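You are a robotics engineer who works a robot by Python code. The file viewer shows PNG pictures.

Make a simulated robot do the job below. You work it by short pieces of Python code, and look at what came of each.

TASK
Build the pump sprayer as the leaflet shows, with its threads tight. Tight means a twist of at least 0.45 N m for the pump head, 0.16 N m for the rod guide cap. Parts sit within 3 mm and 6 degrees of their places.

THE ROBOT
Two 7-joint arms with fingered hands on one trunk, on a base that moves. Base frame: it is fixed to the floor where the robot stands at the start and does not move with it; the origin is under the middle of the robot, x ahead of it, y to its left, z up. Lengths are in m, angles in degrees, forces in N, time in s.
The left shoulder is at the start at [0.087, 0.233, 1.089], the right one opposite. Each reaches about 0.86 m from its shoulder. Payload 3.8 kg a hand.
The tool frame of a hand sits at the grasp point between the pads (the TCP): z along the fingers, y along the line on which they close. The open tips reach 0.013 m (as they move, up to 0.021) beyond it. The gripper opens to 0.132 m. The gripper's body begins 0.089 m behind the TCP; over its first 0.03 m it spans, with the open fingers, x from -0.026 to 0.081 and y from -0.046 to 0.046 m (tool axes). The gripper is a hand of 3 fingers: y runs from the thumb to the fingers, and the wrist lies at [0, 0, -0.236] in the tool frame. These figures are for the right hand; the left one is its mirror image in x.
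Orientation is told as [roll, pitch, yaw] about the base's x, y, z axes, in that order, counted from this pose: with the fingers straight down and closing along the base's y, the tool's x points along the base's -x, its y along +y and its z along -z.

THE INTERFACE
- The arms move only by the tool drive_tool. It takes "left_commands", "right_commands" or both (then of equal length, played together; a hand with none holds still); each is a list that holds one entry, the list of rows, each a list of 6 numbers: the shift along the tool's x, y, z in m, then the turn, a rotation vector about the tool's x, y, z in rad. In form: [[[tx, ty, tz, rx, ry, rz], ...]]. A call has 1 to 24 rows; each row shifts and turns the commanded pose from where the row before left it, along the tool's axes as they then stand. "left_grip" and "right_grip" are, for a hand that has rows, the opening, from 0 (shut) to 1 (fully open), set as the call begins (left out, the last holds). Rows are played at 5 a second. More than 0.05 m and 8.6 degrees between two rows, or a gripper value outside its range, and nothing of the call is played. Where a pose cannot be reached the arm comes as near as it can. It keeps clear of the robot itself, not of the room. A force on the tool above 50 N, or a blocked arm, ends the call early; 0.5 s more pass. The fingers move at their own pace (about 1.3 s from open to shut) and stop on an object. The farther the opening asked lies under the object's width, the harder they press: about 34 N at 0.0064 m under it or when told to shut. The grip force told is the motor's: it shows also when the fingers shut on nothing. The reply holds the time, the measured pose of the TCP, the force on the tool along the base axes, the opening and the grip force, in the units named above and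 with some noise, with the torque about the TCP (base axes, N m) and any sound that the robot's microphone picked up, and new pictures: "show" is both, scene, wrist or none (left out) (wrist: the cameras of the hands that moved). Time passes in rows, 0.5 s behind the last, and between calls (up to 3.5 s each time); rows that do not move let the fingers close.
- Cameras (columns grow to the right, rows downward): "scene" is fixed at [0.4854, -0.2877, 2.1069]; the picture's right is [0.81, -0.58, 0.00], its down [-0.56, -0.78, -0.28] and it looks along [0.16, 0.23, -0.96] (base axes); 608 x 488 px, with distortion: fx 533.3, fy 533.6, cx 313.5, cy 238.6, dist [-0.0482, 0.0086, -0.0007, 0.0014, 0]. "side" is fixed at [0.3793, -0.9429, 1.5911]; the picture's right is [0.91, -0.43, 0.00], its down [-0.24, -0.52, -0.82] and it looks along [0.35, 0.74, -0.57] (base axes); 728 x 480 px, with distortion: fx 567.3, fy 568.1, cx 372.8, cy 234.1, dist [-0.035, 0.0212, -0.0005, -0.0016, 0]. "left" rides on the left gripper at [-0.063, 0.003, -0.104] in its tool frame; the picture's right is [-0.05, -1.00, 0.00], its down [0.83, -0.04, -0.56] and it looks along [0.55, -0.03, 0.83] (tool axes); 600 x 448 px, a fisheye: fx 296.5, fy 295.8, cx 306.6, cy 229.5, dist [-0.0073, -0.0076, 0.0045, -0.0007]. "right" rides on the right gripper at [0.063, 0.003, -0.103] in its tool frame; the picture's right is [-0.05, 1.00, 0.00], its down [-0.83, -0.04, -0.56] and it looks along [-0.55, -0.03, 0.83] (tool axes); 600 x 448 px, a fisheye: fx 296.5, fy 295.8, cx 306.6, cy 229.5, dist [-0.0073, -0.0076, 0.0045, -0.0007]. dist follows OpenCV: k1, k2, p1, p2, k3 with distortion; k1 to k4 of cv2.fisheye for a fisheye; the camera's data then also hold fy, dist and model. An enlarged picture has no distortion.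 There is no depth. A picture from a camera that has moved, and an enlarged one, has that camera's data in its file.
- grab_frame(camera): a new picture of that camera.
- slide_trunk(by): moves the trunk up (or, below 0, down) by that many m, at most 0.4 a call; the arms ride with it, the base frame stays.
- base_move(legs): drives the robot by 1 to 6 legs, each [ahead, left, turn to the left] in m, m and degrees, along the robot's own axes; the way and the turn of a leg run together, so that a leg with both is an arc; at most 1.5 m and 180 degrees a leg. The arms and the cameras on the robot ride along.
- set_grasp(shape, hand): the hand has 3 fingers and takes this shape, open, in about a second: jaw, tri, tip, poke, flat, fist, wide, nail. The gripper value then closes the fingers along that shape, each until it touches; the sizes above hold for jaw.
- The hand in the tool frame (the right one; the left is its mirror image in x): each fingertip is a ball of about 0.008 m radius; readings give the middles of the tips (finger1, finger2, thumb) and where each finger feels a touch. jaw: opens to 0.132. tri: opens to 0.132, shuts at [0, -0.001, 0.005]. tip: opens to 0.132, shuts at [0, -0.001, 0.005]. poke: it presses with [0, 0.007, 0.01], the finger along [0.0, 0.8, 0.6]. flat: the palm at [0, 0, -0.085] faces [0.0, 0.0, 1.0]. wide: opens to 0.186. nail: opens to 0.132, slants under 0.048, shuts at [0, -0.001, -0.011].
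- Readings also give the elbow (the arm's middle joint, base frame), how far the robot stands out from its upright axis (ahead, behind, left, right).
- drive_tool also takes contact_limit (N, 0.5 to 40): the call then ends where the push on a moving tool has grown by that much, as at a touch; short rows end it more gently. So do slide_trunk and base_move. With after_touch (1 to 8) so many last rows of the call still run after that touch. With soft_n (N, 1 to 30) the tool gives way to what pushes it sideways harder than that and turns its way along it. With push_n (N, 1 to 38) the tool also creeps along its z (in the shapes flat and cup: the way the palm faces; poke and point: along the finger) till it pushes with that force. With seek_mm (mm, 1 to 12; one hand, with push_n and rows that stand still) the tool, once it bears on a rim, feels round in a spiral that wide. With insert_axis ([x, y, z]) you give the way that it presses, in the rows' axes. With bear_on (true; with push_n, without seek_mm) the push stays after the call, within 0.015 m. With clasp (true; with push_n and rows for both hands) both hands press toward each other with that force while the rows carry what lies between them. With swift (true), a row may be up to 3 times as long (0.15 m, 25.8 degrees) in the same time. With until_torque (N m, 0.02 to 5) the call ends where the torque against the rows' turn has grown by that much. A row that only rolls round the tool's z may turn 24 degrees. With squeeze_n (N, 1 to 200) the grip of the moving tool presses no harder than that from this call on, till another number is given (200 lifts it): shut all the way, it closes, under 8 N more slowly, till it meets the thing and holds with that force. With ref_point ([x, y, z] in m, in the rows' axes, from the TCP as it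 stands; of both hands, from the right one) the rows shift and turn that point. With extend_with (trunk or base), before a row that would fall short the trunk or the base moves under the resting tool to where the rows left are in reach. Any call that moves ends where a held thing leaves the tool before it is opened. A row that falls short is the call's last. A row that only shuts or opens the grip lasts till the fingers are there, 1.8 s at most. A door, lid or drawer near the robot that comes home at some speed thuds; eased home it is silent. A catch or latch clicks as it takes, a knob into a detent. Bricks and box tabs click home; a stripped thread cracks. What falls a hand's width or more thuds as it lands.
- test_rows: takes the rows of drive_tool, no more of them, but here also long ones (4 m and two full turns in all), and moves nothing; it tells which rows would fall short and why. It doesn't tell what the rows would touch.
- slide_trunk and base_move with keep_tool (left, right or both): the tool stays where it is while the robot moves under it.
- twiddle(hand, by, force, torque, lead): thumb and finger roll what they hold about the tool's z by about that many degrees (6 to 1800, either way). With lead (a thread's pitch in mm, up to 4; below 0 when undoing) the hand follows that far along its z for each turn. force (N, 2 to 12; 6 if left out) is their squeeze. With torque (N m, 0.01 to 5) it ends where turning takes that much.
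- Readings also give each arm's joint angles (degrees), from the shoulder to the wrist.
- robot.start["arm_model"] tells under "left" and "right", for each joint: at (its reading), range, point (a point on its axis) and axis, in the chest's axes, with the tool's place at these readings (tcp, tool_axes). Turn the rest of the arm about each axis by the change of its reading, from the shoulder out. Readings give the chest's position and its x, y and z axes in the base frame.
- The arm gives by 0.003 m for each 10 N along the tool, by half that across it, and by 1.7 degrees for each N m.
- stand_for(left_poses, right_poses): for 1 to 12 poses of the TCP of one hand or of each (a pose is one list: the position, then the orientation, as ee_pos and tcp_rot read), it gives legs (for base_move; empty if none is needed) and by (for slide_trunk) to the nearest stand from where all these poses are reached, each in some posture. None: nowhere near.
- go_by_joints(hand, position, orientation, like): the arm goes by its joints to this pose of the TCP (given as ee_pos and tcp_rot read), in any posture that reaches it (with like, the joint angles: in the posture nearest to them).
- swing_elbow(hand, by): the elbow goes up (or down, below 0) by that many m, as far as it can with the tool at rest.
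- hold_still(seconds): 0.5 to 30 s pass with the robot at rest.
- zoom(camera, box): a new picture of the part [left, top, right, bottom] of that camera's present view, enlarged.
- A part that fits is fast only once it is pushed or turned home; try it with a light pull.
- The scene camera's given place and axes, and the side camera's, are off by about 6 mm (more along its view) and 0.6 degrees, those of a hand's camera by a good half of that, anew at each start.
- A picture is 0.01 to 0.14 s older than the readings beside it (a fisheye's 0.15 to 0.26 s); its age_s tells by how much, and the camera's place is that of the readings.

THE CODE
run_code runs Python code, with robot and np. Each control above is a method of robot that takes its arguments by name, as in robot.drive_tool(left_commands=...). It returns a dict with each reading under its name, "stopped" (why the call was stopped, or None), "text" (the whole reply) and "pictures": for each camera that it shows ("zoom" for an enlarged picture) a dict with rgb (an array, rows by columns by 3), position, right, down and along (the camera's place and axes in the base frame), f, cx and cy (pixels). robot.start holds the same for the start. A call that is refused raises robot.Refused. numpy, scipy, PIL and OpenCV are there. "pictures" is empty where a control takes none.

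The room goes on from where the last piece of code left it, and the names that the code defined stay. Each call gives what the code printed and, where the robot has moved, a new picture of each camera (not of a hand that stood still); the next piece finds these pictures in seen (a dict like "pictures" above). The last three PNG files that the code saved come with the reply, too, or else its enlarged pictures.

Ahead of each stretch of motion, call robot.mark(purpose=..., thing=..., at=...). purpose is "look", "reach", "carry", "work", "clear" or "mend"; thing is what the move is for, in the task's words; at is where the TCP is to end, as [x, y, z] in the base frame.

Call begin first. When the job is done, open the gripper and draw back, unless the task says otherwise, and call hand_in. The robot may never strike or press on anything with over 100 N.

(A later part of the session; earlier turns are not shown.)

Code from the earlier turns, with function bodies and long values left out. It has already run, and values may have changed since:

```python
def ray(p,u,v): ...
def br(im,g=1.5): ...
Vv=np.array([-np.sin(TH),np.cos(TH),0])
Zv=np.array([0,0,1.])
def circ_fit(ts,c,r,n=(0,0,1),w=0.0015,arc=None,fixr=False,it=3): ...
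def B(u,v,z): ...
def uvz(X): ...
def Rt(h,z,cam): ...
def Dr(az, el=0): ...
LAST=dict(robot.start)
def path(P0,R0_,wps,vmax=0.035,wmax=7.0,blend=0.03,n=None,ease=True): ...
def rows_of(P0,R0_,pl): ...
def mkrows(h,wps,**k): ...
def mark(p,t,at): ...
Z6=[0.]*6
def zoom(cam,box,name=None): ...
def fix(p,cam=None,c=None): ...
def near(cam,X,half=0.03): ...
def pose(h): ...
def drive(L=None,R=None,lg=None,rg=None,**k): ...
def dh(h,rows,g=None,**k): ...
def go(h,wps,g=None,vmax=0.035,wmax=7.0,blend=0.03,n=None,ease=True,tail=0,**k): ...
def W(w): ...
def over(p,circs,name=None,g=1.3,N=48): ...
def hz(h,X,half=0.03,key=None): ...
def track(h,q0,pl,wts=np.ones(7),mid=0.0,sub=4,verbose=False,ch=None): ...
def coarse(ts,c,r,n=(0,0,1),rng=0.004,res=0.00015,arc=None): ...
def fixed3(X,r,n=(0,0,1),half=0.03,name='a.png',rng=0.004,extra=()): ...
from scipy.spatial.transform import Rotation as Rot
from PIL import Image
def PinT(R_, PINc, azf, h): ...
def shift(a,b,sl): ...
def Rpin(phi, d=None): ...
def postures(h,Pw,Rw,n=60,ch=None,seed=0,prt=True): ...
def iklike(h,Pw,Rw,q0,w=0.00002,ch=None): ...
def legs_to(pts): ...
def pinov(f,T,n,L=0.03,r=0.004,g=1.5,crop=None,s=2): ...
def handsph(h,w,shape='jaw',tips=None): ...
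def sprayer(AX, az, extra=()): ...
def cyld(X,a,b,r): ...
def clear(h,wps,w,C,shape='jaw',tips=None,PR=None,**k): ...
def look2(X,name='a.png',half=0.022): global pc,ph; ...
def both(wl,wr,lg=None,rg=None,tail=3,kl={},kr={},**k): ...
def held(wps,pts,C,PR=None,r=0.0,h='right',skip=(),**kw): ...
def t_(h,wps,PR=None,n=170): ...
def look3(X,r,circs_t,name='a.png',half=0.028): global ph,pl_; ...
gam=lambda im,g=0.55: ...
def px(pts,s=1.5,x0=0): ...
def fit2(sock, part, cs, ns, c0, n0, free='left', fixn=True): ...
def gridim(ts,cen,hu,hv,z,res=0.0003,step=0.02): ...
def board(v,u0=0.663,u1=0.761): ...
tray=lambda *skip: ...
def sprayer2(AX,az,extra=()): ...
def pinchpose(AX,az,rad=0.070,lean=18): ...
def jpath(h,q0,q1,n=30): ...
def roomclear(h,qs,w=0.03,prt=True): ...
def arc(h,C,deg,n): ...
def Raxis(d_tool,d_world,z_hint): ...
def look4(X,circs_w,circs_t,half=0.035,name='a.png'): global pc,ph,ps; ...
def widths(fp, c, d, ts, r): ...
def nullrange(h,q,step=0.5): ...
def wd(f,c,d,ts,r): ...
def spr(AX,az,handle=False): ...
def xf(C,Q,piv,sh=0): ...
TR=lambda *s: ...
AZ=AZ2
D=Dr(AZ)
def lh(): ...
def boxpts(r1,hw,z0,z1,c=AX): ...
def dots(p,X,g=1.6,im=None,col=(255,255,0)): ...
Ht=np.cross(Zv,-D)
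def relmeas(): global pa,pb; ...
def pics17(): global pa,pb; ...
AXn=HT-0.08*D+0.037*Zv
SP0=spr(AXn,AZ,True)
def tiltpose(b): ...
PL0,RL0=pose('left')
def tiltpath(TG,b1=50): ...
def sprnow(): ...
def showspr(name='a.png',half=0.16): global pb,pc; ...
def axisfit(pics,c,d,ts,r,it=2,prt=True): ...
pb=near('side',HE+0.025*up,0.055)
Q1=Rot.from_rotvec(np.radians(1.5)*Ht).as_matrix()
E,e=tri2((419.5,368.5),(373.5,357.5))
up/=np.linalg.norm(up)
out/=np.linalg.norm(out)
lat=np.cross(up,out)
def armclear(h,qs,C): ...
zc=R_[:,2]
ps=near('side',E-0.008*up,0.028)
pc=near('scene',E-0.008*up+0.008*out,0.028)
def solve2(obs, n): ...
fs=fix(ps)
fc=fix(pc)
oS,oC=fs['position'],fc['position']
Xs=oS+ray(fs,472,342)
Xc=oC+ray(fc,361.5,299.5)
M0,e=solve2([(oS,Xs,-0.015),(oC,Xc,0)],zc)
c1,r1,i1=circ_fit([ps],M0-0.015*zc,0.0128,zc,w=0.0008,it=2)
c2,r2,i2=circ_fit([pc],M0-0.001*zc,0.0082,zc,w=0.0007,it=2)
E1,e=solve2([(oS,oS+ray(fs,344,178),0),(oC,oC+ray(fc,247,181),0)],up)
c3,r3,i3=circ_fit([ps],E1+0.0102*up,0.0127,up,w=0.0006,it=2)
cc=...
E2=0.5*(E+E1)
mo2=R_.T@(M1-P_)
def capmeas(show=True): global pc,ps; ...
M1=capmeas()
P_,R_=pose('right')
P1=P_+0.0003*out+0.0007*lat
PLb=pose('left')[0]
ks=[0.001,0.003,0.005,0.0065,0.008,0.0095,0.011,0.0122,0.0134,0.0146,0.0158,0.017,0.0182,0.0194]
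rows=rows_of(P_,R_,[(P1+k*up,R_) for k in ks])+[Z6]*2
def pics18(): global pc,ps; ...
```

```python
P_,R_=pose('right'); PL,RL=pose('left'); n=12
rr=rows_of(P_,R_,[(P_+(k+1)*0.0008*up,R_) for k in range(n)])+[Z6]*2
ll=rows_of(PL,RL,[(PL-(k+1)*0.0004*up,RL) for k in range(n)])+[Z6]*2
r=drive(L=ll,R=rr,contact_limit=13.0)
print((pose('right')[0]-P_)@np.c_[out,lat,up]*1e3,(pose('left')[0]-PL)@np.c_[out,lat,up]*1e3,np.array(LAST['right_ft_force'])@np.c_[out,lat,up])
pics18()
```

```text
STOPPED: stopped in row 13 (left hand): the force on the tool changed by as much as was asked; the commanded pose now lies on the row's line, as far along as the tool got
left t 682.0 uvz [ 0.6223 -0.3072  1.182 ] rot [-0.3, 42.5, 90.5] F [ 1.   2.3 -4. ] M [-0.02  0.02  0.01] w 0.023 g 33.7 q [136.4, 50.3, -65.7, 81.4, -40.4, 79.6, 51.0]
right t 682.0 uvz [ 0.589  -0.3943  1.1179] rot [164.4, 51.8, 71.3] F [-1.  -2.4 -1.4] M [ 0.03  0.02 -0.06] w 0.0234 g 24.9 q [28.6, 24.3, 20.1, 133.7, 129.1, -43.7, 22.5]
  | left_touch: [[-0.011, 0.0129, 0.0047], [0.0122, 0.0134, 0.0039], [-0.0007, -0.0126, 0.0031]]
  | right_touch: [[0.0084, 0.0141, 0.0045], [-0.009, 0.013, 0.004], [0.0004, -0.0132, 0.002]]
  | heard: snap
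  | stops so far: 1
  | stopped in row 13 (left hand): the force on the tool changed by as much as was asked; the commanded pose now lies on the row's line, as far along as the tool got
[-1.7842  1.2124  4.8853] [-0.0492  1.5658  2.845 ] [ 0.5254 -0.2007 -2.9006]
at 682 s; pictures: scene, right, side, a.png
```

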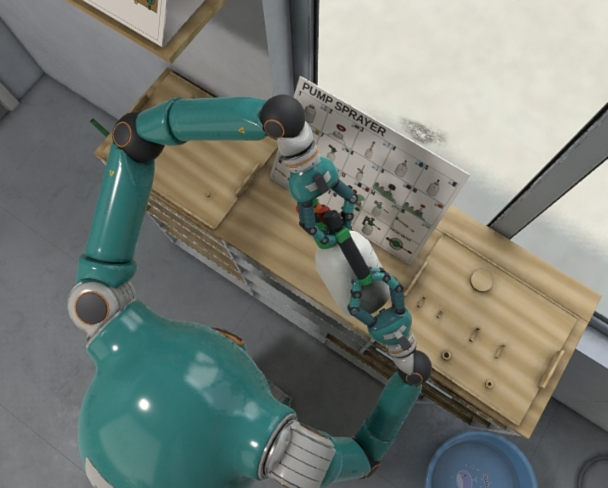

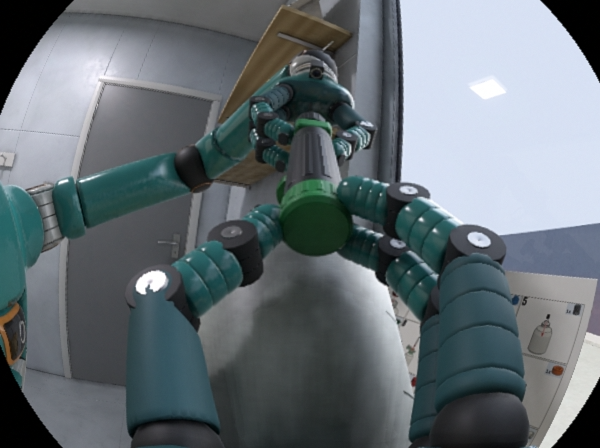

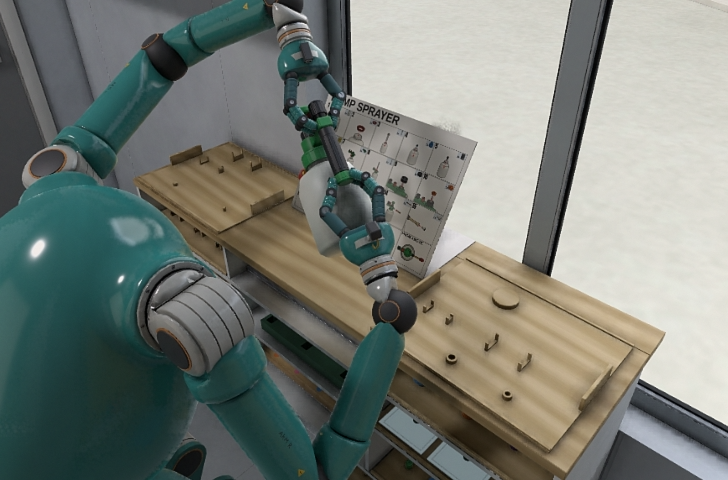

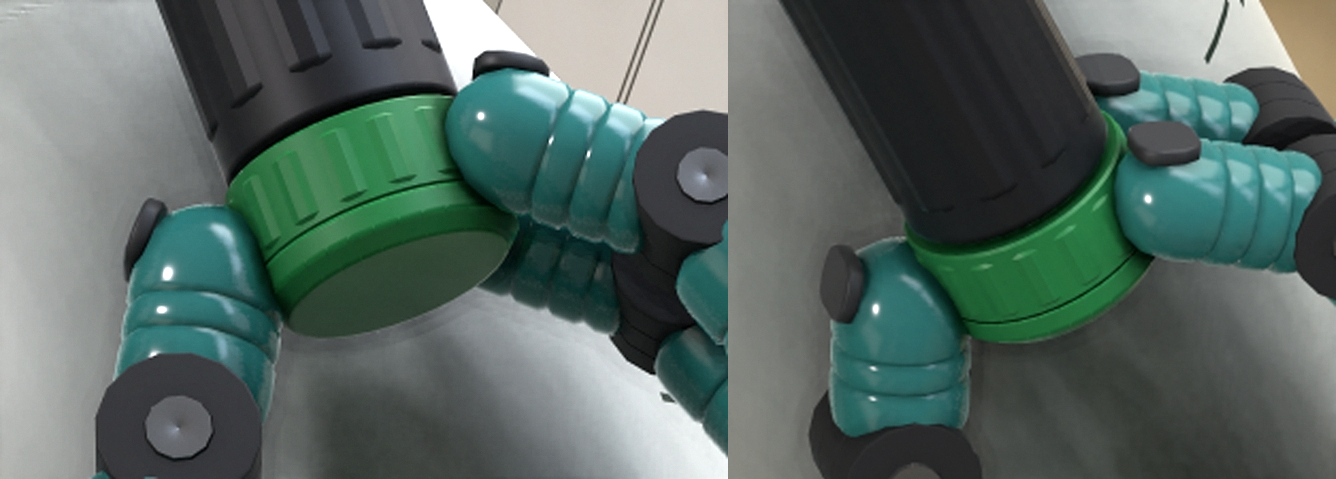

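```python
P_,R_=pose('right'); PL,RL=pose('left')
rows=rows_of(P_,R_,[(P_-(k+1)*0.0009*up,R_) for k in range(9)])+[Z6]*3
r=dh('right',rows,contact_limit=6.0)
print((pose('right')[0]-P_)@np.c_[out,lat,up]*1e3,(pose('left')[0]-PL)@np.c_[out,lat,up]*1e3,np.array(LAST['right_ft_force'])@np.c_[out,lat,up])
pics18()
```

```text
STOPPED: stopped in row 10 (right hand): the force on the tool changed by as much as was asked; the commanded pose now lies on the row's line, as far along as the tool got
right t 684.5 uvz [ 0.5877 -0.3997  1.1153] rot [164.4, 51.8, 71.3] F [ 1.3 -0.1  0. ] M [ 0.08  0.02 -0.04] w 0.0227 g 25.1 q [28.1, 24.1, 20.8, 133.6, 129.7, -44.6, 22.2]
  | left_touch: [[-0.0108, 0.013, 0.0044], [0.0116, 0.0135, 0.004], [0.0002, -0.0133, 0.0029]]
  | right_touch: [[0.0089, 0.0139, 0.0043], [-0.0091, 0.0125, 0.0038], [0.0004, -0.013, 0.0017]]
  | stops so far: 1
  | stopped in row 10 (right hand): the force on the tool changed by as much as was asked; the commanded pose now lies on the row's line, as far along as the tool got
[ 1.4498  0.4986 -5.9163] [-0.0415 -0.7115 -2.8717] [-0.2358  1.2123  0.2733]
at 684 s; pictures: scene, right, left, side, a.png
```

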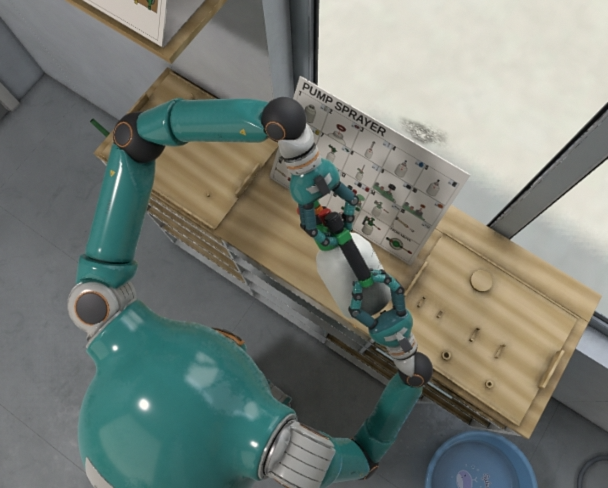

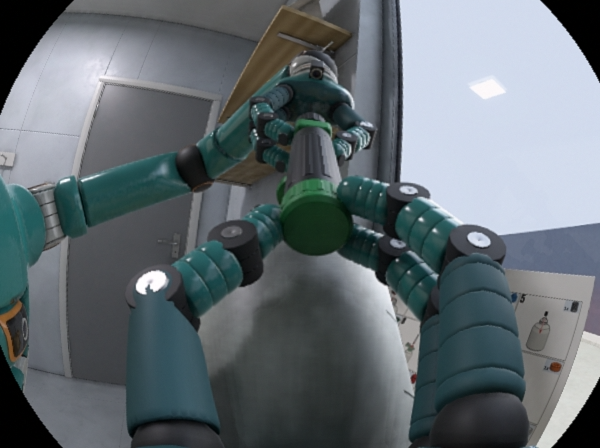

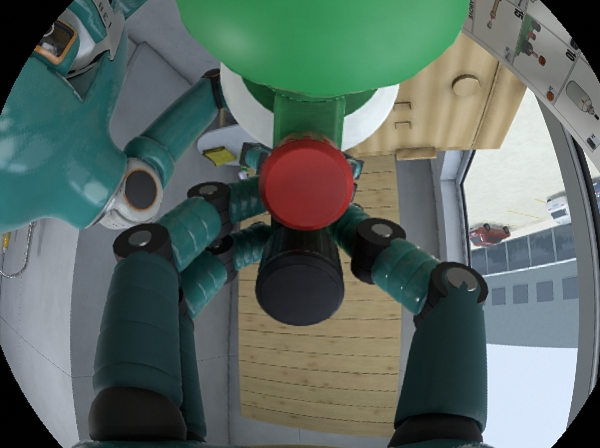

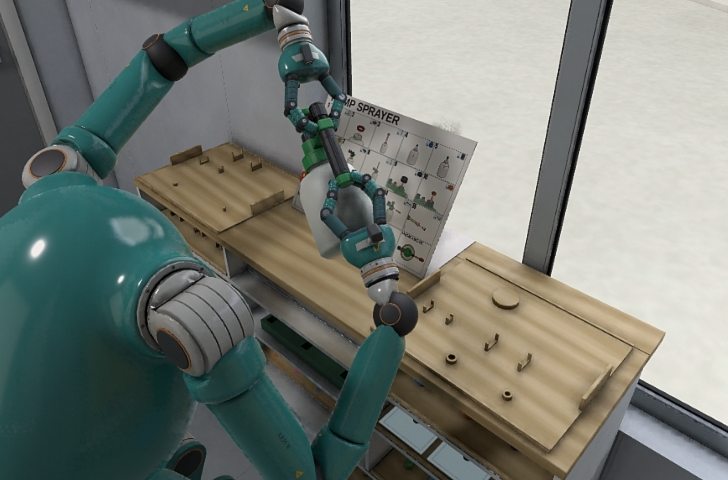

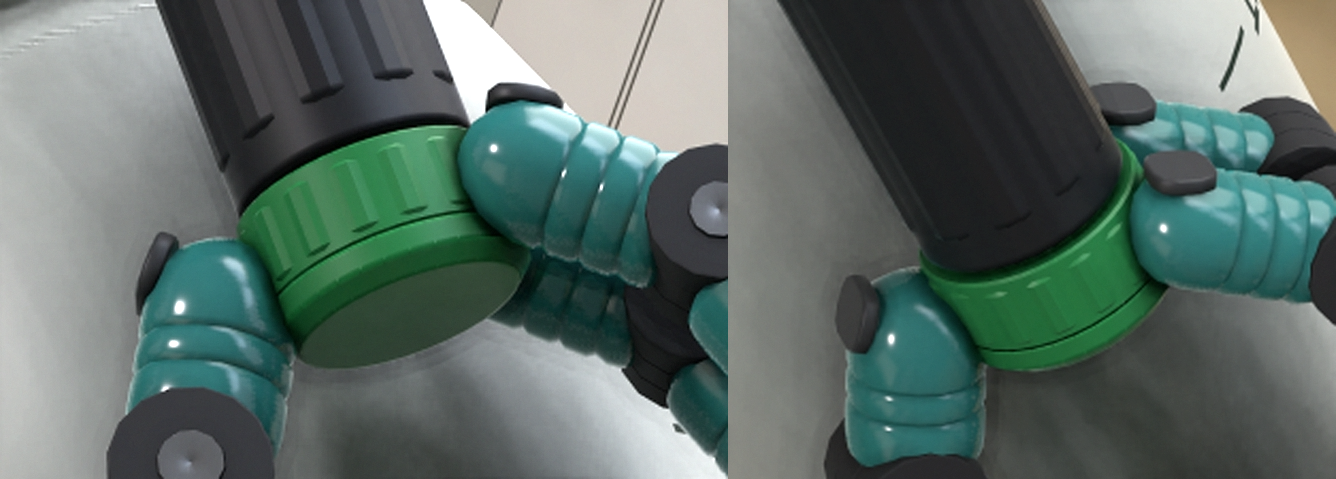

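```python
P_,R_=pose('right'); C,Q=sprnow(); PL,RL=pose('left'); C=xf(C,Q1,PL); g_=[c for c in C if c[0]=='hspig'][0]
C=xf(C,np.eye(3),PL,(P_+R_@mo2)-g_[1]); C.append(('gcap',P_+R_@mo2,P_+R_@mo2-0.015*up,0.015))
Rrest=Rt('right',Dr(62)+0.1*Zv,Zv)
w=[(P_-0.03*up+0.012*out,R_,0.015),(P_-0.07*up+0.045*out,R_),(B(0.56,-0.60,1.10),Rrest)]
rows=[Z6]*3+mkrows('right',w,vmax=0.035,wmax=7,blend=0.015)+[Z6]
tx=robot.test_rows(right_commands=[rows])['text']; print(len(rows),tx.split('\n')[0][:200])
c1=clear('right',w,0.046,C+lh(),blend=0.015,vmax=0.035,wmax=7,n=60,top=5)
o=track('right',LAST['right_joint angles'],path(P_,R_,w),mid=0.02); m=armclear('right',[x[0] for x in o],C+lh()); print(o[-1][0].round(0),o[-1][2].round(2))
if 'every row' in tx and m>0.02 and c1>-0.002:
    mark('clear','end cap',w[-1][0])
    r=dh('right',rows,W(0.05))
    showspr()
```

```text
14 every row is in reach
  clear (60 steps): bottle/palm 2.1@0, gcap/f2tip 6.8@1, handle/f2tip 11.2@0, hspig/f2tip 14.1@0, shoulder/thtip 32.3@0
  arm: bench 40 things 97
[ 14.  50.  58. 114. 140. -75.  46.] [ 0.24 -0.74  0.87]
right t 688.3 uvz [ 0.5597 -0.5998  1.0996] rot [179.0, 84.3, 81.9] F [-0.6 -0.5  0.1] M [-0.01  0.04 -0.01] w 0.0509 g 0.1 q [7.5, 53.7, 56.6, 113.9, 145.1, -71.0, 40.0]
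  | left_touch: [[-0.0111, 0.0137, 0.0042], [0.0118, 0.0132, 0.0044], [-0.0003, -0.0124, 0.0031]]
  | stops so far: 1
[[20.0, -0.82, 60.92], [50.0, -2.08, 59.98], [80.0, -1.98, 60.02], [100.0, -1.98, 60.08]]
at 688 s; pictures: scene, right, side, a.png
```

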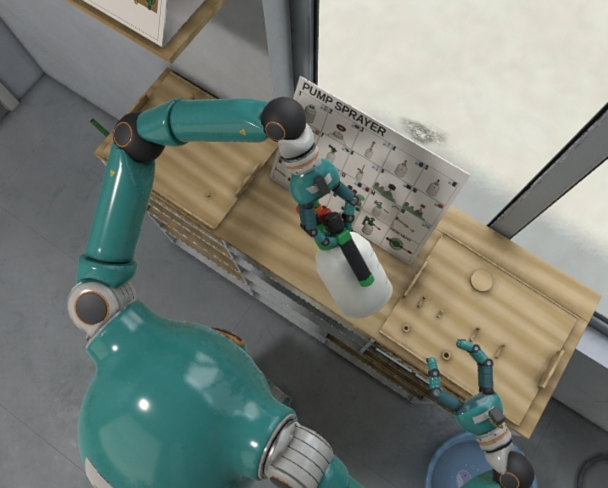

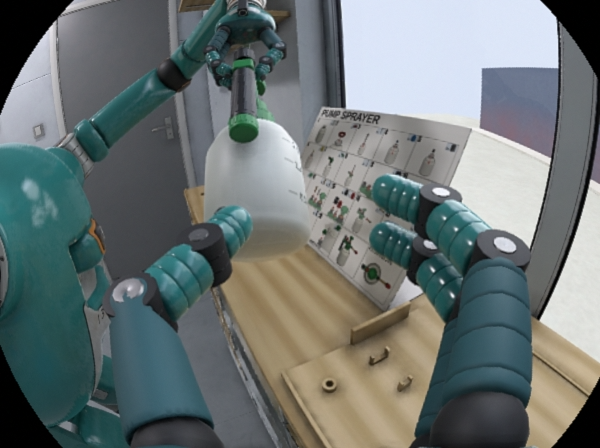

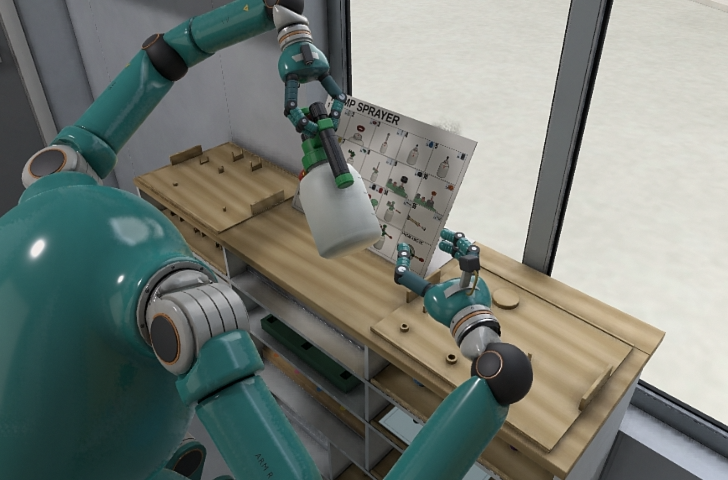

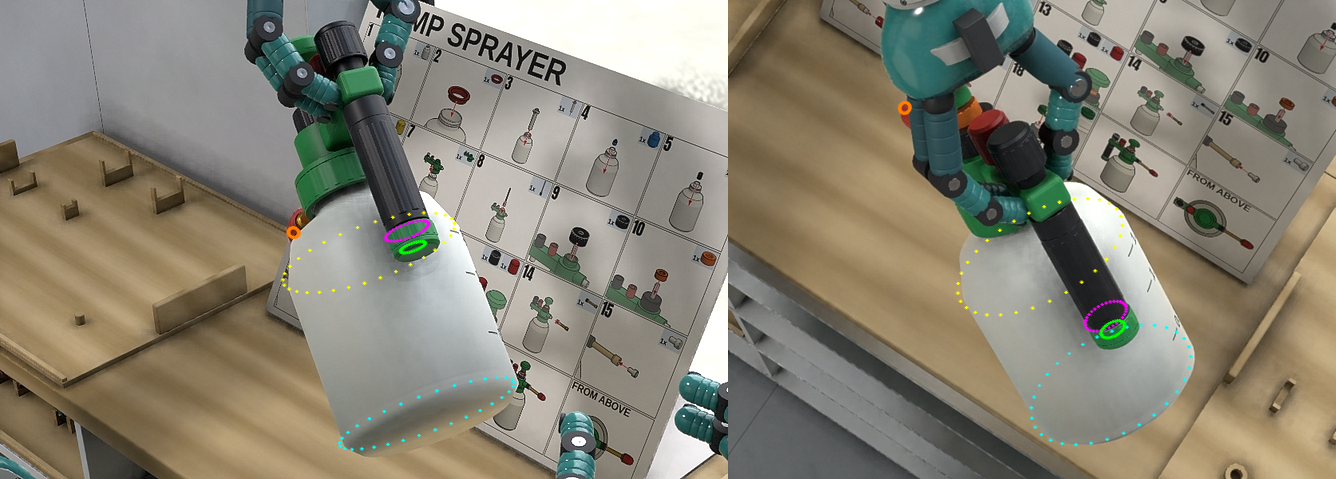

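```python
PL,RL=pose('left'); qL=np.array(LAST['left_joint angles'])
Pt,Rt27=tiltpose(27); Pt=Pt-0.008*Vv
w=[(0.45*PL+0.55*Pt+0.012*Zv,tiltpose(38)[1]),(Pt+0.014*Zv,Rt27)]
pl=path(PL,RL,w,vmax=0.018,wmax=3.2,blend=0.02)
for P,R in pl[1::2]+pl[-1:]:
    Q=Rot.from_rotvec(np.radians(3)*Ht).as_matrix()@R@RL0.T; Cc=xf(SP0,Q,PL0,P-PL0); b=[c for c in Cc if c[0]=='bottle'][0]; upv=Q@Zv
    print(round(np.degrees(np.arccos(upv[2])),1),uvz(P).round(3),'low',uvz(b[1]+0.008*upv-0.052*(Q@D)-0.008*Zv).round(4))
o=track('left',qL,pl+[(Pt,Rt27)],mid=0.02); m=roomclear('left',[a[0] for a in o]); print(len(pl))
rows=rows_of(PL,RL,pl); tx=robot.test_rows(left_commands=[rows])['text']
if m.min()>0.03 and 'every row' in tx:
    mark('carry','pump sprayer',PL0-0.02*Vv)
    r=dh('left',rows+[Z6])
    PL,RL=pose('left')
    r=dh('left',rows_of(PL,RL,[(PL-k*Zv,RL) for k in (0.003,0.006,0.008,0.01,0.012,0.014,0.016,0.018,0.02)])+[Z6]*2,contact_limit=2.0)
    showspr()
```

```text
48.8 [ 0.627 -0.288  1.165] low [ 0.6037 -0.3529  0.9319]
43.1 [ 0.636 -0.259  1.146] low [ 0.6197 -0.303   0.9065]
37.3 [ 0.644 -0.232  1.125] low [ 0.6358 -0.2533  0.8817]
31.5 [ 0.652 -0.205  1.102] low [ 0.6519 -0.2039  0.8581]
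30.0 [ 0.654 -0.198  1.096] low [ 0.656  -0.1916  0.8526]
  shelf 44 wall 175 leaflet 150 mm [7 3 9]
9
left t 690.5 uvz [ 0.6544 -0.1982  1.0964] rot [-0.1, 19.5, 90.6] F [-0.2  0.2 -4.8] M [-0.12  0.05 -0.03] w 0.023 g 34.2 q [135.6, 57.6, -73.0, 88.7, -52.3, 91.4, 46.8]
  | left_touch: [[-0.0108, 0.013, 0.005], [0.0116, 0.0132, 0.0039], [0.0004, -0.0133, 0.003]]
  | stops so far: 1
STOPPED: stopped in row 8 (left hand): the force on the tool changed by as much as was asked; the commanded pose now lies on the row's line, as far along as the tool got
left t 692.8 uvz [ 0.6543 -0.199   1.0824] rot [-0.1, 19.5, 90.6] F [-0.1 -0.1 -5.4] M [-0.09  0.05 -0.01] w 0.023 g 34.4 q [134.3, 57.9, -73.2, 90.4, -53.2, 89.9, 47.1]
  | left_touch: [[-0.0112, 0.0128, 0.0049], [0.0118, 0.0137, 0.0044], [-0.0003, -0.0132, 0.0031]]
  | stops so far: 1
  | stopped in row 8 (left hand): the force on the tool changed by as much as was asked; the commanded pose now lies on the row's line, as far along as the tool got
[[20.0, -0.63, 61.42], [50.0, 0.0, 62.05], [80.0, -2.08, 59.98], [100.0, -1.83, 60.08]]
at 693 s; pictures: scene, left, side, a.png
```

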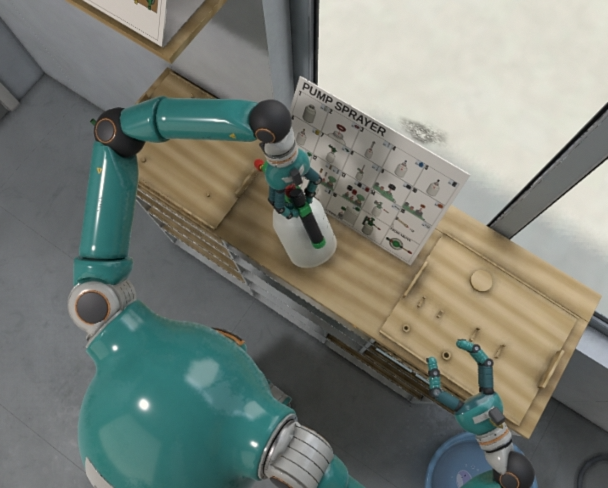

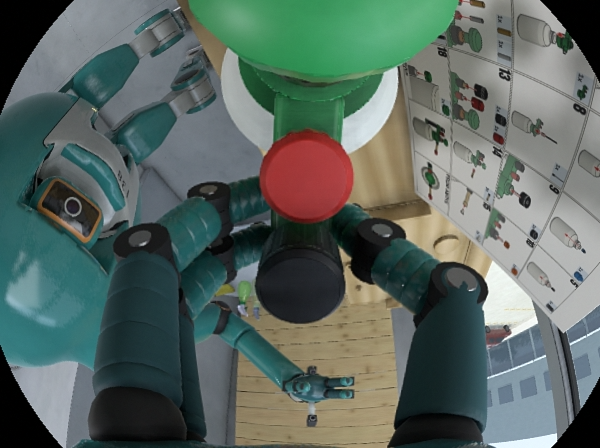

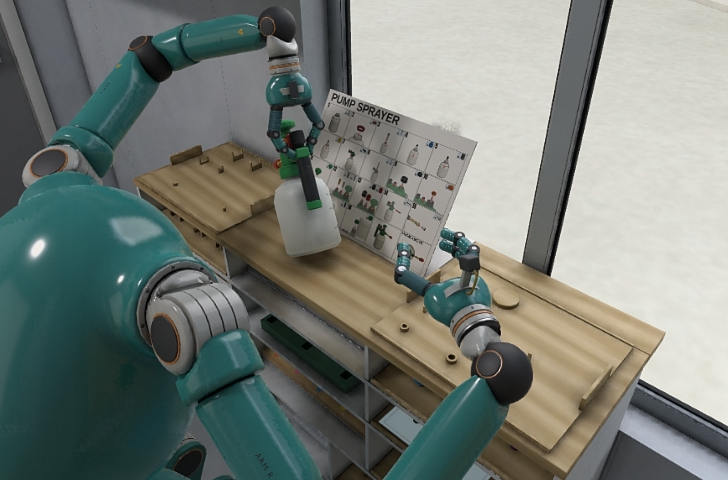

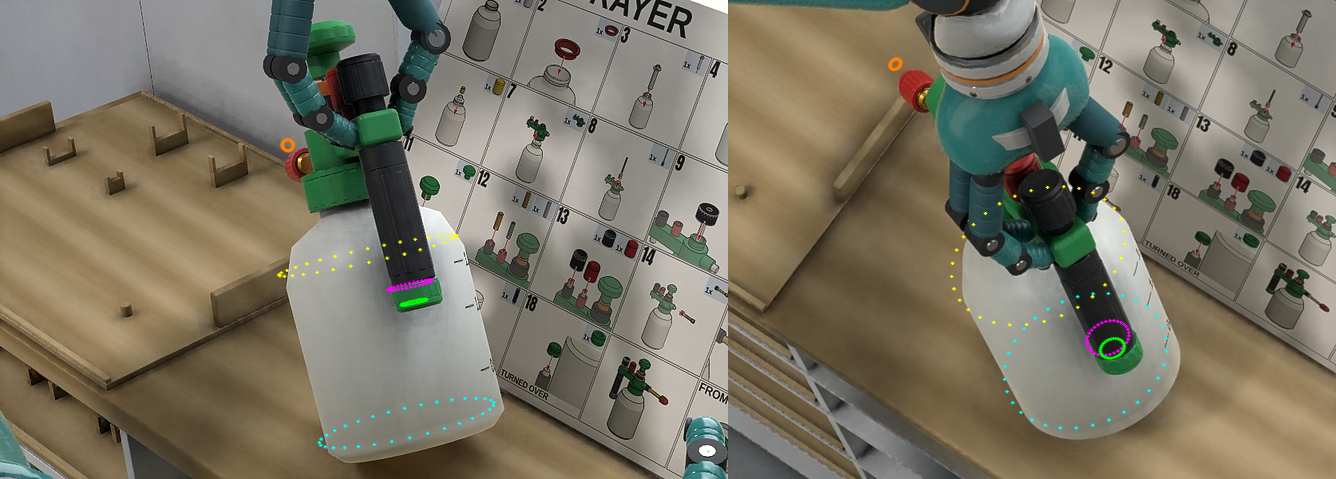

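```python
PL,RL=pose('left'); C,Q=sprnow()
pr=hz('right',PL-0.13*Zv,0.16)
def botcost(x):
    Qx=Rot.from_rotvec(np.radians(x[0])*Ht+np.radians(x[1])*D).as_matrix(); return Qx
for ex in (2.0,3.0,4.0):
    Qx=Rot.from_rotvec(np.radians(ex)*Ht).as_matrix(); Cx=xf(C,Qx,PL); b=[c for c in Cx if c[0]=='bottle'][0]; upv=Qx@Q@Zv
    print(ex,'edge z %.4f'%(b[1]-0.052*(Qx@Q@D))[2],[wd(fix(p),b[1],upv,[0.02,0.05,0.08],0.06) for p in (pb,pc)])
Qx=Rot.from_rotvec(np.radians(3.0)*Ht).as_matrix(); Cx=xf(C,Qx,PL); g=lambda n:[c for c in Cx if c[0]==n][0]; upv=Qx@Q@Zv
cc=[(g('bottle')[1]+0.008*upv,0.06,upv),(g('bottle')[1],0.052,upv),(g('handle')[2]-0.015*upv,0.013,upv),(g('nozzle')[1],0.0115,Qx@Q@D)]
Image.fromarray(np.hstack([over(pb,cc,N=32,g=1.4),over(pc,cc,N=32)[:479]])).save('a.png')
```

```text
2.0 edge z 0.8397 [[[20.0, -1.83, 60.22], [50.0, -2.08, 59.98], [80.0, -2.08, 59.98]], [[20.0, -1.95, 59.85], [50.0, -0.75, 58.65], [80.0, -0.2, 58.15]]]
3.0 edge z 0.8396 [[[20.0, -1.98, 60.08], [50.0, -1.93, 60.13], [80.0, -1.85, 60.2]], [[20.0, -1.98, 60.02], [50.0, -1.93, 60.13], [80.0, -1.88, 60.18]]]
4.0 edge z 0.8396 [[[20.0, -1.43, 60.18], [50.0, -1.35, 60.1], [80.0, -1.35, 60.15]], [[20.0, -1.6, 60.2], [50.0, -1.53, 60.13], [80.0, -1.48, 60.13]]]
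at 693 s; pictures: a.png
```

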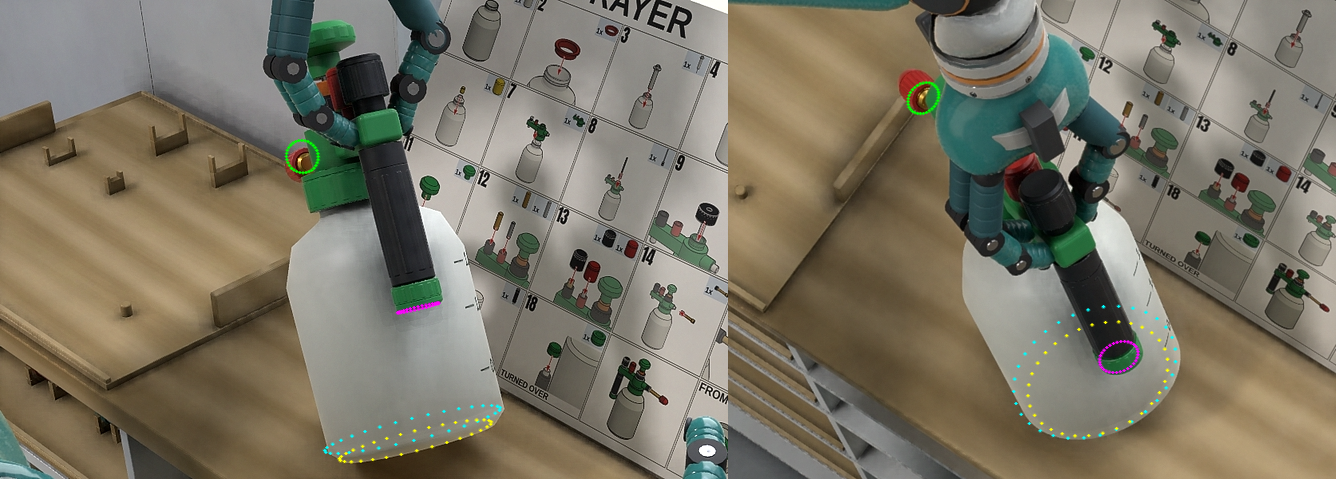

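```python
Qx=Rot.from_rotvec(np.radians(3.7)*Ht).as_matrix(); Cx=xf(C,Qx,PL); b=[c for c in Cx if c[0]=='bottle'][0]; upv=Qx@Q@Zv
ED=b[1]-0.052*(Qx@Q@D); b0=np.degrees(np.arccos(upv[2])); print(uvz(ED),b0)
ss=np.array([0.04,0.13,0.24,0.36,0.48,0.6,0.71,0.81,0.89,0.95,0.985,1.0]); w=[]
Pend=ED+Rot.from_rotvec(-np.radians(b0)*Ht).as_matrix()@(PL-ED); print(uvz(Pend),uvz(PL0))
for s in ss:
    P=ED+Rot.from_rotvec(-np.radians(b0*s)*Ht).as_matrix()@(PL-ED)+Zv*(min(1,s*4)*(-0.0011)+s*(PL0[2]-Pend[2]-0.0003))
    w.append((P,Rot.from_rotvec(-np.radians((b0-2.2)*s)*Ht).as_matrix()@RL))
o=track('left',LAST['left_joint angles'],w,mid=0.02); m=roomclear('left',[a[0] for a in o])
rows=rows_of(PL,RL,w)+[Z6]*4; tx=robot.test_rows(left_commands=[rows])['text']
if 'every row' in tx and m.min()>0.03:
    r=dh('left',rows)
    PL,RL=pose('left'); AXf=PL+(AXn-PL0); AXf[2]=1.0675; print(uvz(AXf))
    pb=near('side',AXf-0.1*Zv,0.15); pc=near('scene',AXf-0.1*Zv,0.15); pr=hz('right',AXf-0.1*Zv,0.15)
    for p in (pb,pr): print(wd(fix(p),AXf,-Zv,[0.11,0.13,0.16,0.19,0.21],0.06))
    cc=[(AXf-0.2205*Zv,0.06,Zv),(AXf-0.2285*Zv,0.052,Zv),(AXf+0.08*D-0.1377*Zv,0.013,Zv),(AXf-0.025*Zv-0.113*D,0.0115,D)]
    Image.fromarray(np.hstack([over(pb,cc,N=32,g=1.4),over(pc,cc,N=32)[:479]])).save('a.png')
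```

```text
[ 0.6544 -0.1994  0.8396] 30.78800178067933
[ 0.6118 -0.3158  1.0484] [ 0.6168 -0.2923  1.0481]
  shelf 52 wall 178 leaflet 151 mm [0 0 0]
left t 696.0 uvz [ 0.6113 -0.3149  1.0474] rot [0.4, -9.1, 90.2] F [0.7 1.1 2.5] M [ 0.04  0.   -0.03] w 0.0231 g 33.6 q [147.5, 26.9, -83.0, 79.6, -62.2, 99.3, 62.9]
  | left_mean force: [0.07, 0.75, 1.61]
  | left_touch: [[-0.0112, 0.0135, 0.0055], [0.0117, 0.0129, 0.0042], [-0.0003, -0.013, 0.0037]]
  | right_mean force: [0.14, 0.04, 0.03]
  | stops so far: 1
[ 0.6356 -0.2472  1.0675]
[[110.0, 0.75, 60.1], [130.0, 1.13, 60.58], [160.0, 0.55, 60.1], [190.0, 0.5, 60.05], [210.0, 0.5, 60.0]]
[[110.0, 0.13, 61.93], [130.0, 0.57, 61.48], [160.0, 0.05, 62.0], [190.0, 0.53, 61.53], [210.0, 0.25, 58.15]]
at 696 s; pictures: scene, left, side, a.png
```

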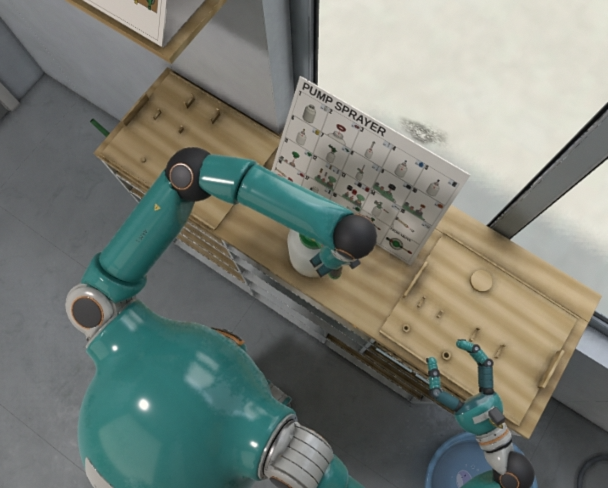

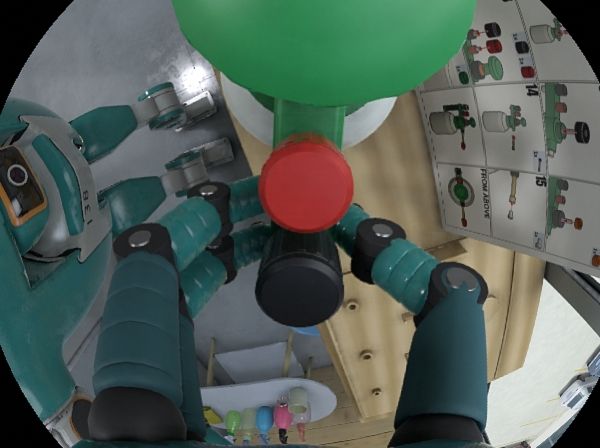

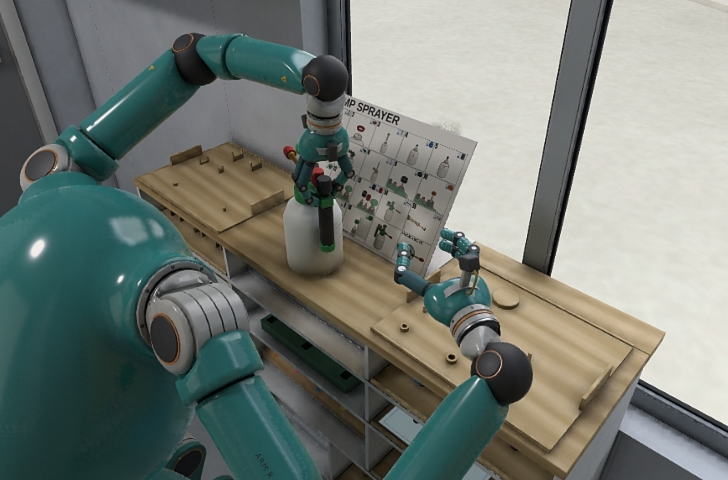

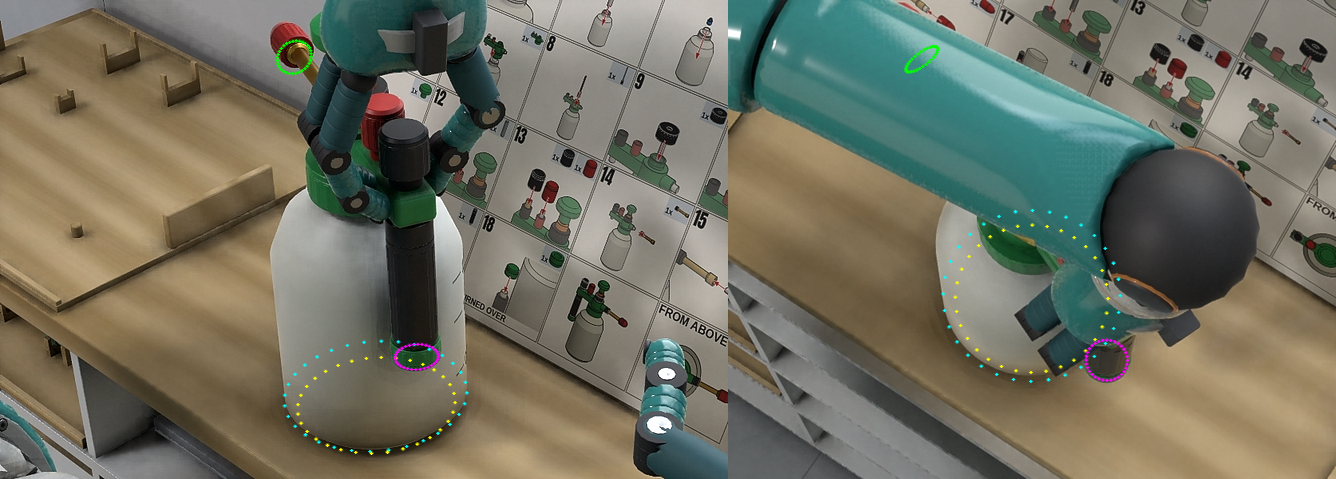

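```python
PL,RL=pose('left'); SPf=spr(AXf,AZ,True)
w=[(PL+0.10*Zv+0.008*D,RL,0.025),(B(0.56,-0.29,1.19),RL),(B(0.53,-0.20,1.20),RL)]
pl=path(PL,RL,w,vmax=0.03,blend=0.02)
rows=[Z6]*4+rows_of(PL,RL,pl)+[Z6]*2
tx=robot.test_rows(left_commands=[rows])['text']; print(len(rows),tx.split('\n')[0][:200])
c1=clear('left',w,0.07,SPf,blend=0.02,vmax=0.03,n=70,top=7)
o=track('left',LAST['left_joint angles'],pl,mid=0.02); m=roomclear('left',[a[0] for a in o],w=0.07); print(o[-1][0].round(0),o[-1][2].round(2))
```

```text
17 every row is in reach
  clear (70 steps): bcap/f2tip 20.5@4, arm/f1tip 22.2@0, rcap/f1tip 23.7@3, handle/f2tip 23.9@0, black/f2tip 24.9@1, red/f1tip 28.1@0, dome/cam 30.3@0
  shelf 99 wall 265 leaflet 163 mm [10  0  0]
[159.  46. -73.  90. -48. 115.  67.] [0.49 0.04 1.33]
at 696 s; pictures: scene, side
```

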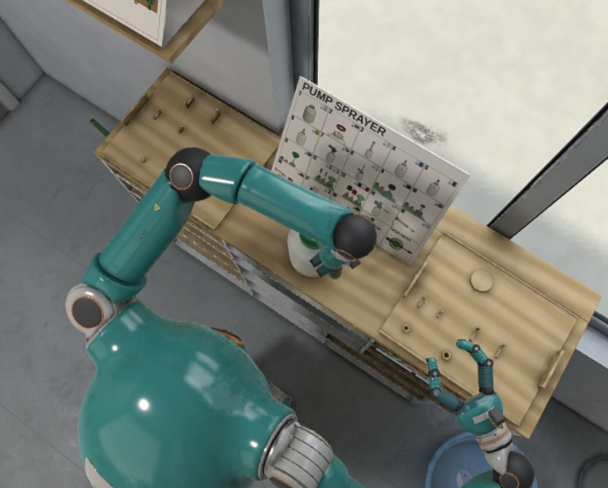

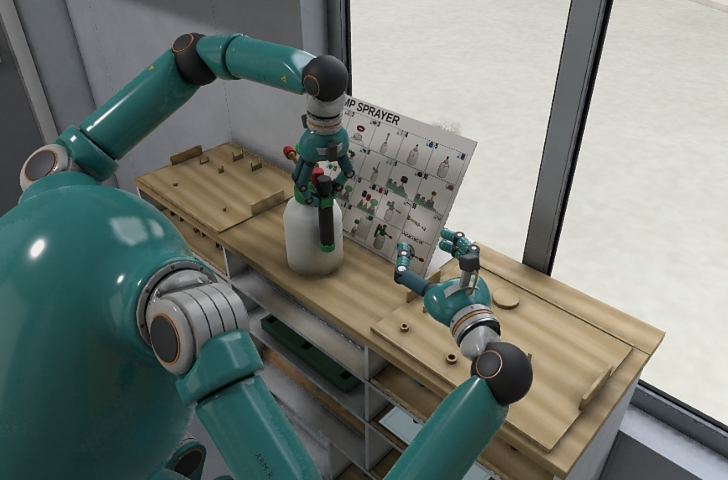

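```python
Rq=lambda a: Rot.from_rotvec(np.radians(a)*Ht).as_matrix()@RL
w=[(PL+0.10*Zv+0.008*D,RL,0.025),(B(0.56,-0.30,1.185),Rq(10)),(B(0.51,-0.23,1.19),Rq(20))]
pl=path(PL,RL,w,vmax=0.03,blend=0.02)
rows=[Z6]*4+rows_of(PL,RL,pl)+[Z6]*2
tx=robot.test_rows(left_commands=[rows])['text']; print(len(rows),tx.split('\n')[0][:200])
c1=clear('left',w,0.07,SPf,blend=0.02,vmax=0.03,n=70,top=8)
o=track('left',LAST['left_joint angles'],pl,mid=0.02); m=roomclear('left',[a[0] for a in o],w=0.07); print(o[-1][0].round(0),max(a[0][5] for a in o))
if 'every row' in tx and c1>0.015 and m.min()>0.04:
    mark('clear','pump sprayer',w[-1][0])
    r=dh('left',rows,W(0.075))
    pb=near('side',AXf-0.085*Zv,0.155); pc=near('scene',AXf-0.05*Zv,0.14); pr=hz('right',AXf-0.06*Zv,0.17)
    Image.fromarray(np.hstack([br(pb['rgb'],1.4),br(pc['rgb'],1.2)[:479]])).save('a.png'); Image.fromarray(br(pr['rgb'],1.3)).save('b.png')
```

```text
17 every row is in reach
  clear (70 steps): bcap/f2tip 20.5@3, arm/f2tip 22.3@0, rcap/f1tip 23.7@2, handle/f2tip 24.8@0, black/f2tip 25.0@1, red/f1tip 28.1@0, dome/cam 32.2@0, stub/f2tip 32.7@0
  shelf 84 wall 265 leaflet 163 mm [9 0 0]
[151.  53. -65.  97. -43. 100.  71.] 110.11647390740751
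left t 700.6 uvz [ 0.5093 -0.2299  1.1899] rot [0.1, 11.1, 90.3] F [ 0.2  0.6 -0.4] M [ 0.03 -0.01  0.01] w 0.074 g 0.0 q [152.6, 53.3, -66.8, 97.4, -42.2, 99.1, 70.1]
  | left_mean force: [-0.53, -0.04, 0.16]
  | right_mean force: [0.17, -0.21, -0.15]
  | stops so far: 1
at 701 s; pictures: scene, left, side, a.png, b.png
```

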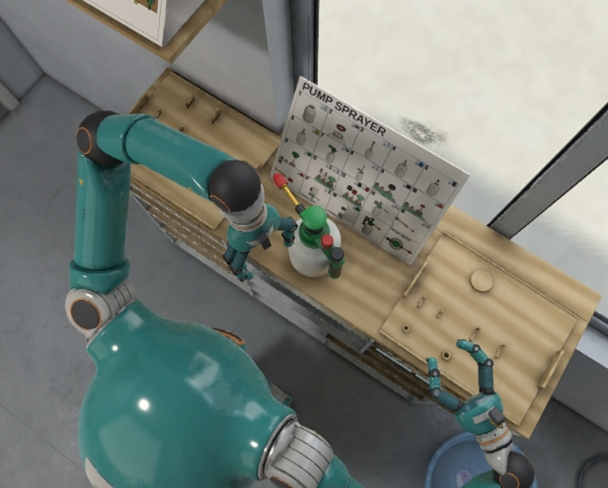

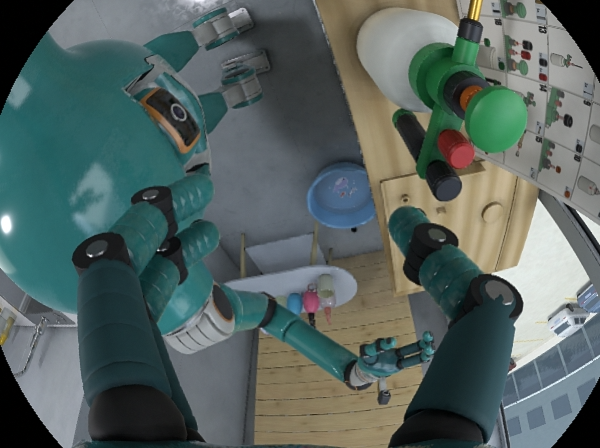

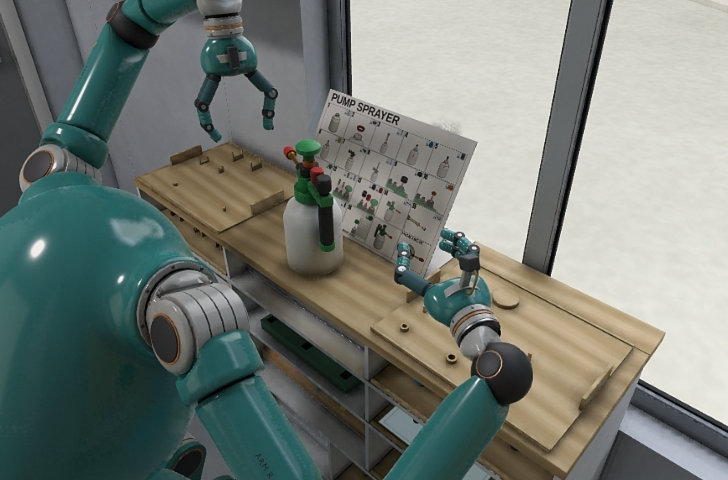

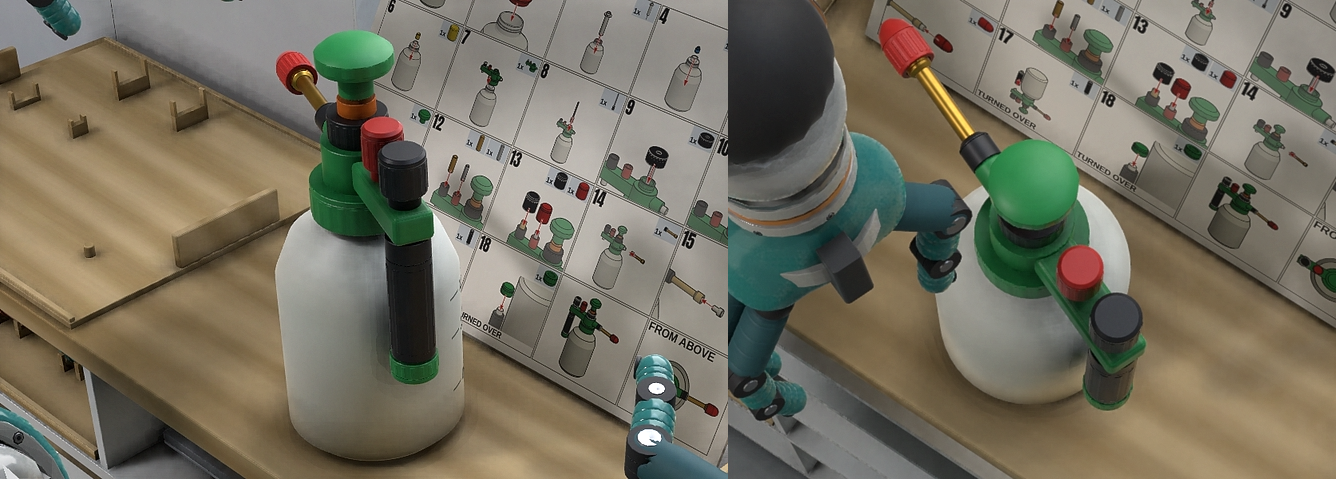

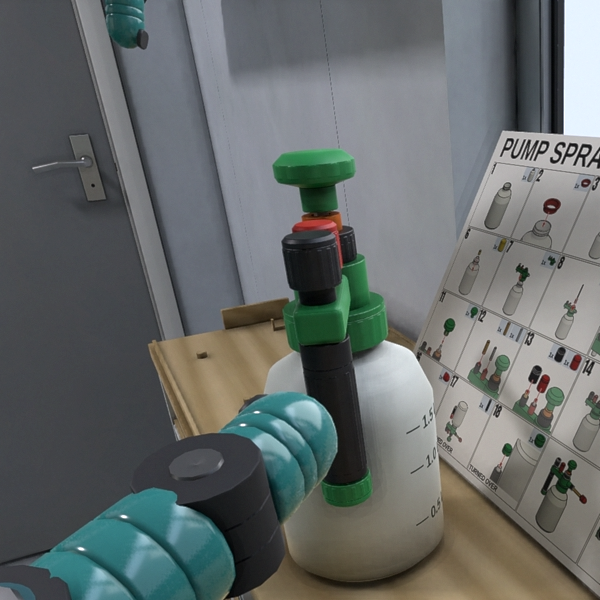

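```python
K3=fixed3(np.r_[AXf[:2],1.1147],0.0243,half=0.04,name=None); im1=fixed3.im
Bk=fixed3(np.r_[(AXf+0.0808*D)[:2],1.0853],0.0125,half=0.04,name=None); im2=fixed3.im
Rd=fixed3(np.r_[(AXf+0.0465*D)[:2],1.0853],0.011,half=0.04,name=None)
Image.fromarray(np.vstack([im1,im2])).save('a.png')
pl_=hz('left',AXf-0.0*Zv+0.01*D,0.085)
za=zoom('side',[130,130,310,250]); zb=zoom('side',[380,230,680,430])
Image.fromarray(br(pl_['rgb'],1.4)).save('b.png'); Image.fromarray(np.hstack([br(za['rgb'],1.4)[:479],br(zb['rgb'],1.1)[:479]])).save('c.png')
```

```text
fixed [ 0.6388 -0.2455  1.1145] [0.03, 0.03] [(np.float64(24.0), np.float64(0.75)), (np.float64(24.01), np.float64(0.67))]
fixed [ 0.6102 -0.3196  1.0859] [0.12, 0.12] [(np.float64(12.36), np.float64(0.4)), (np.float64(12.49), np.float64(0.54))]
fixed [ 0.6224 -0.2876  1.086 ] [0.28, 0.28] [(np.float64(10.73), np.float64(0.51)), (np.float64(11.07), np.float64(0.51))]
at 701 s; pictures: a.png, b.png, c.png
```

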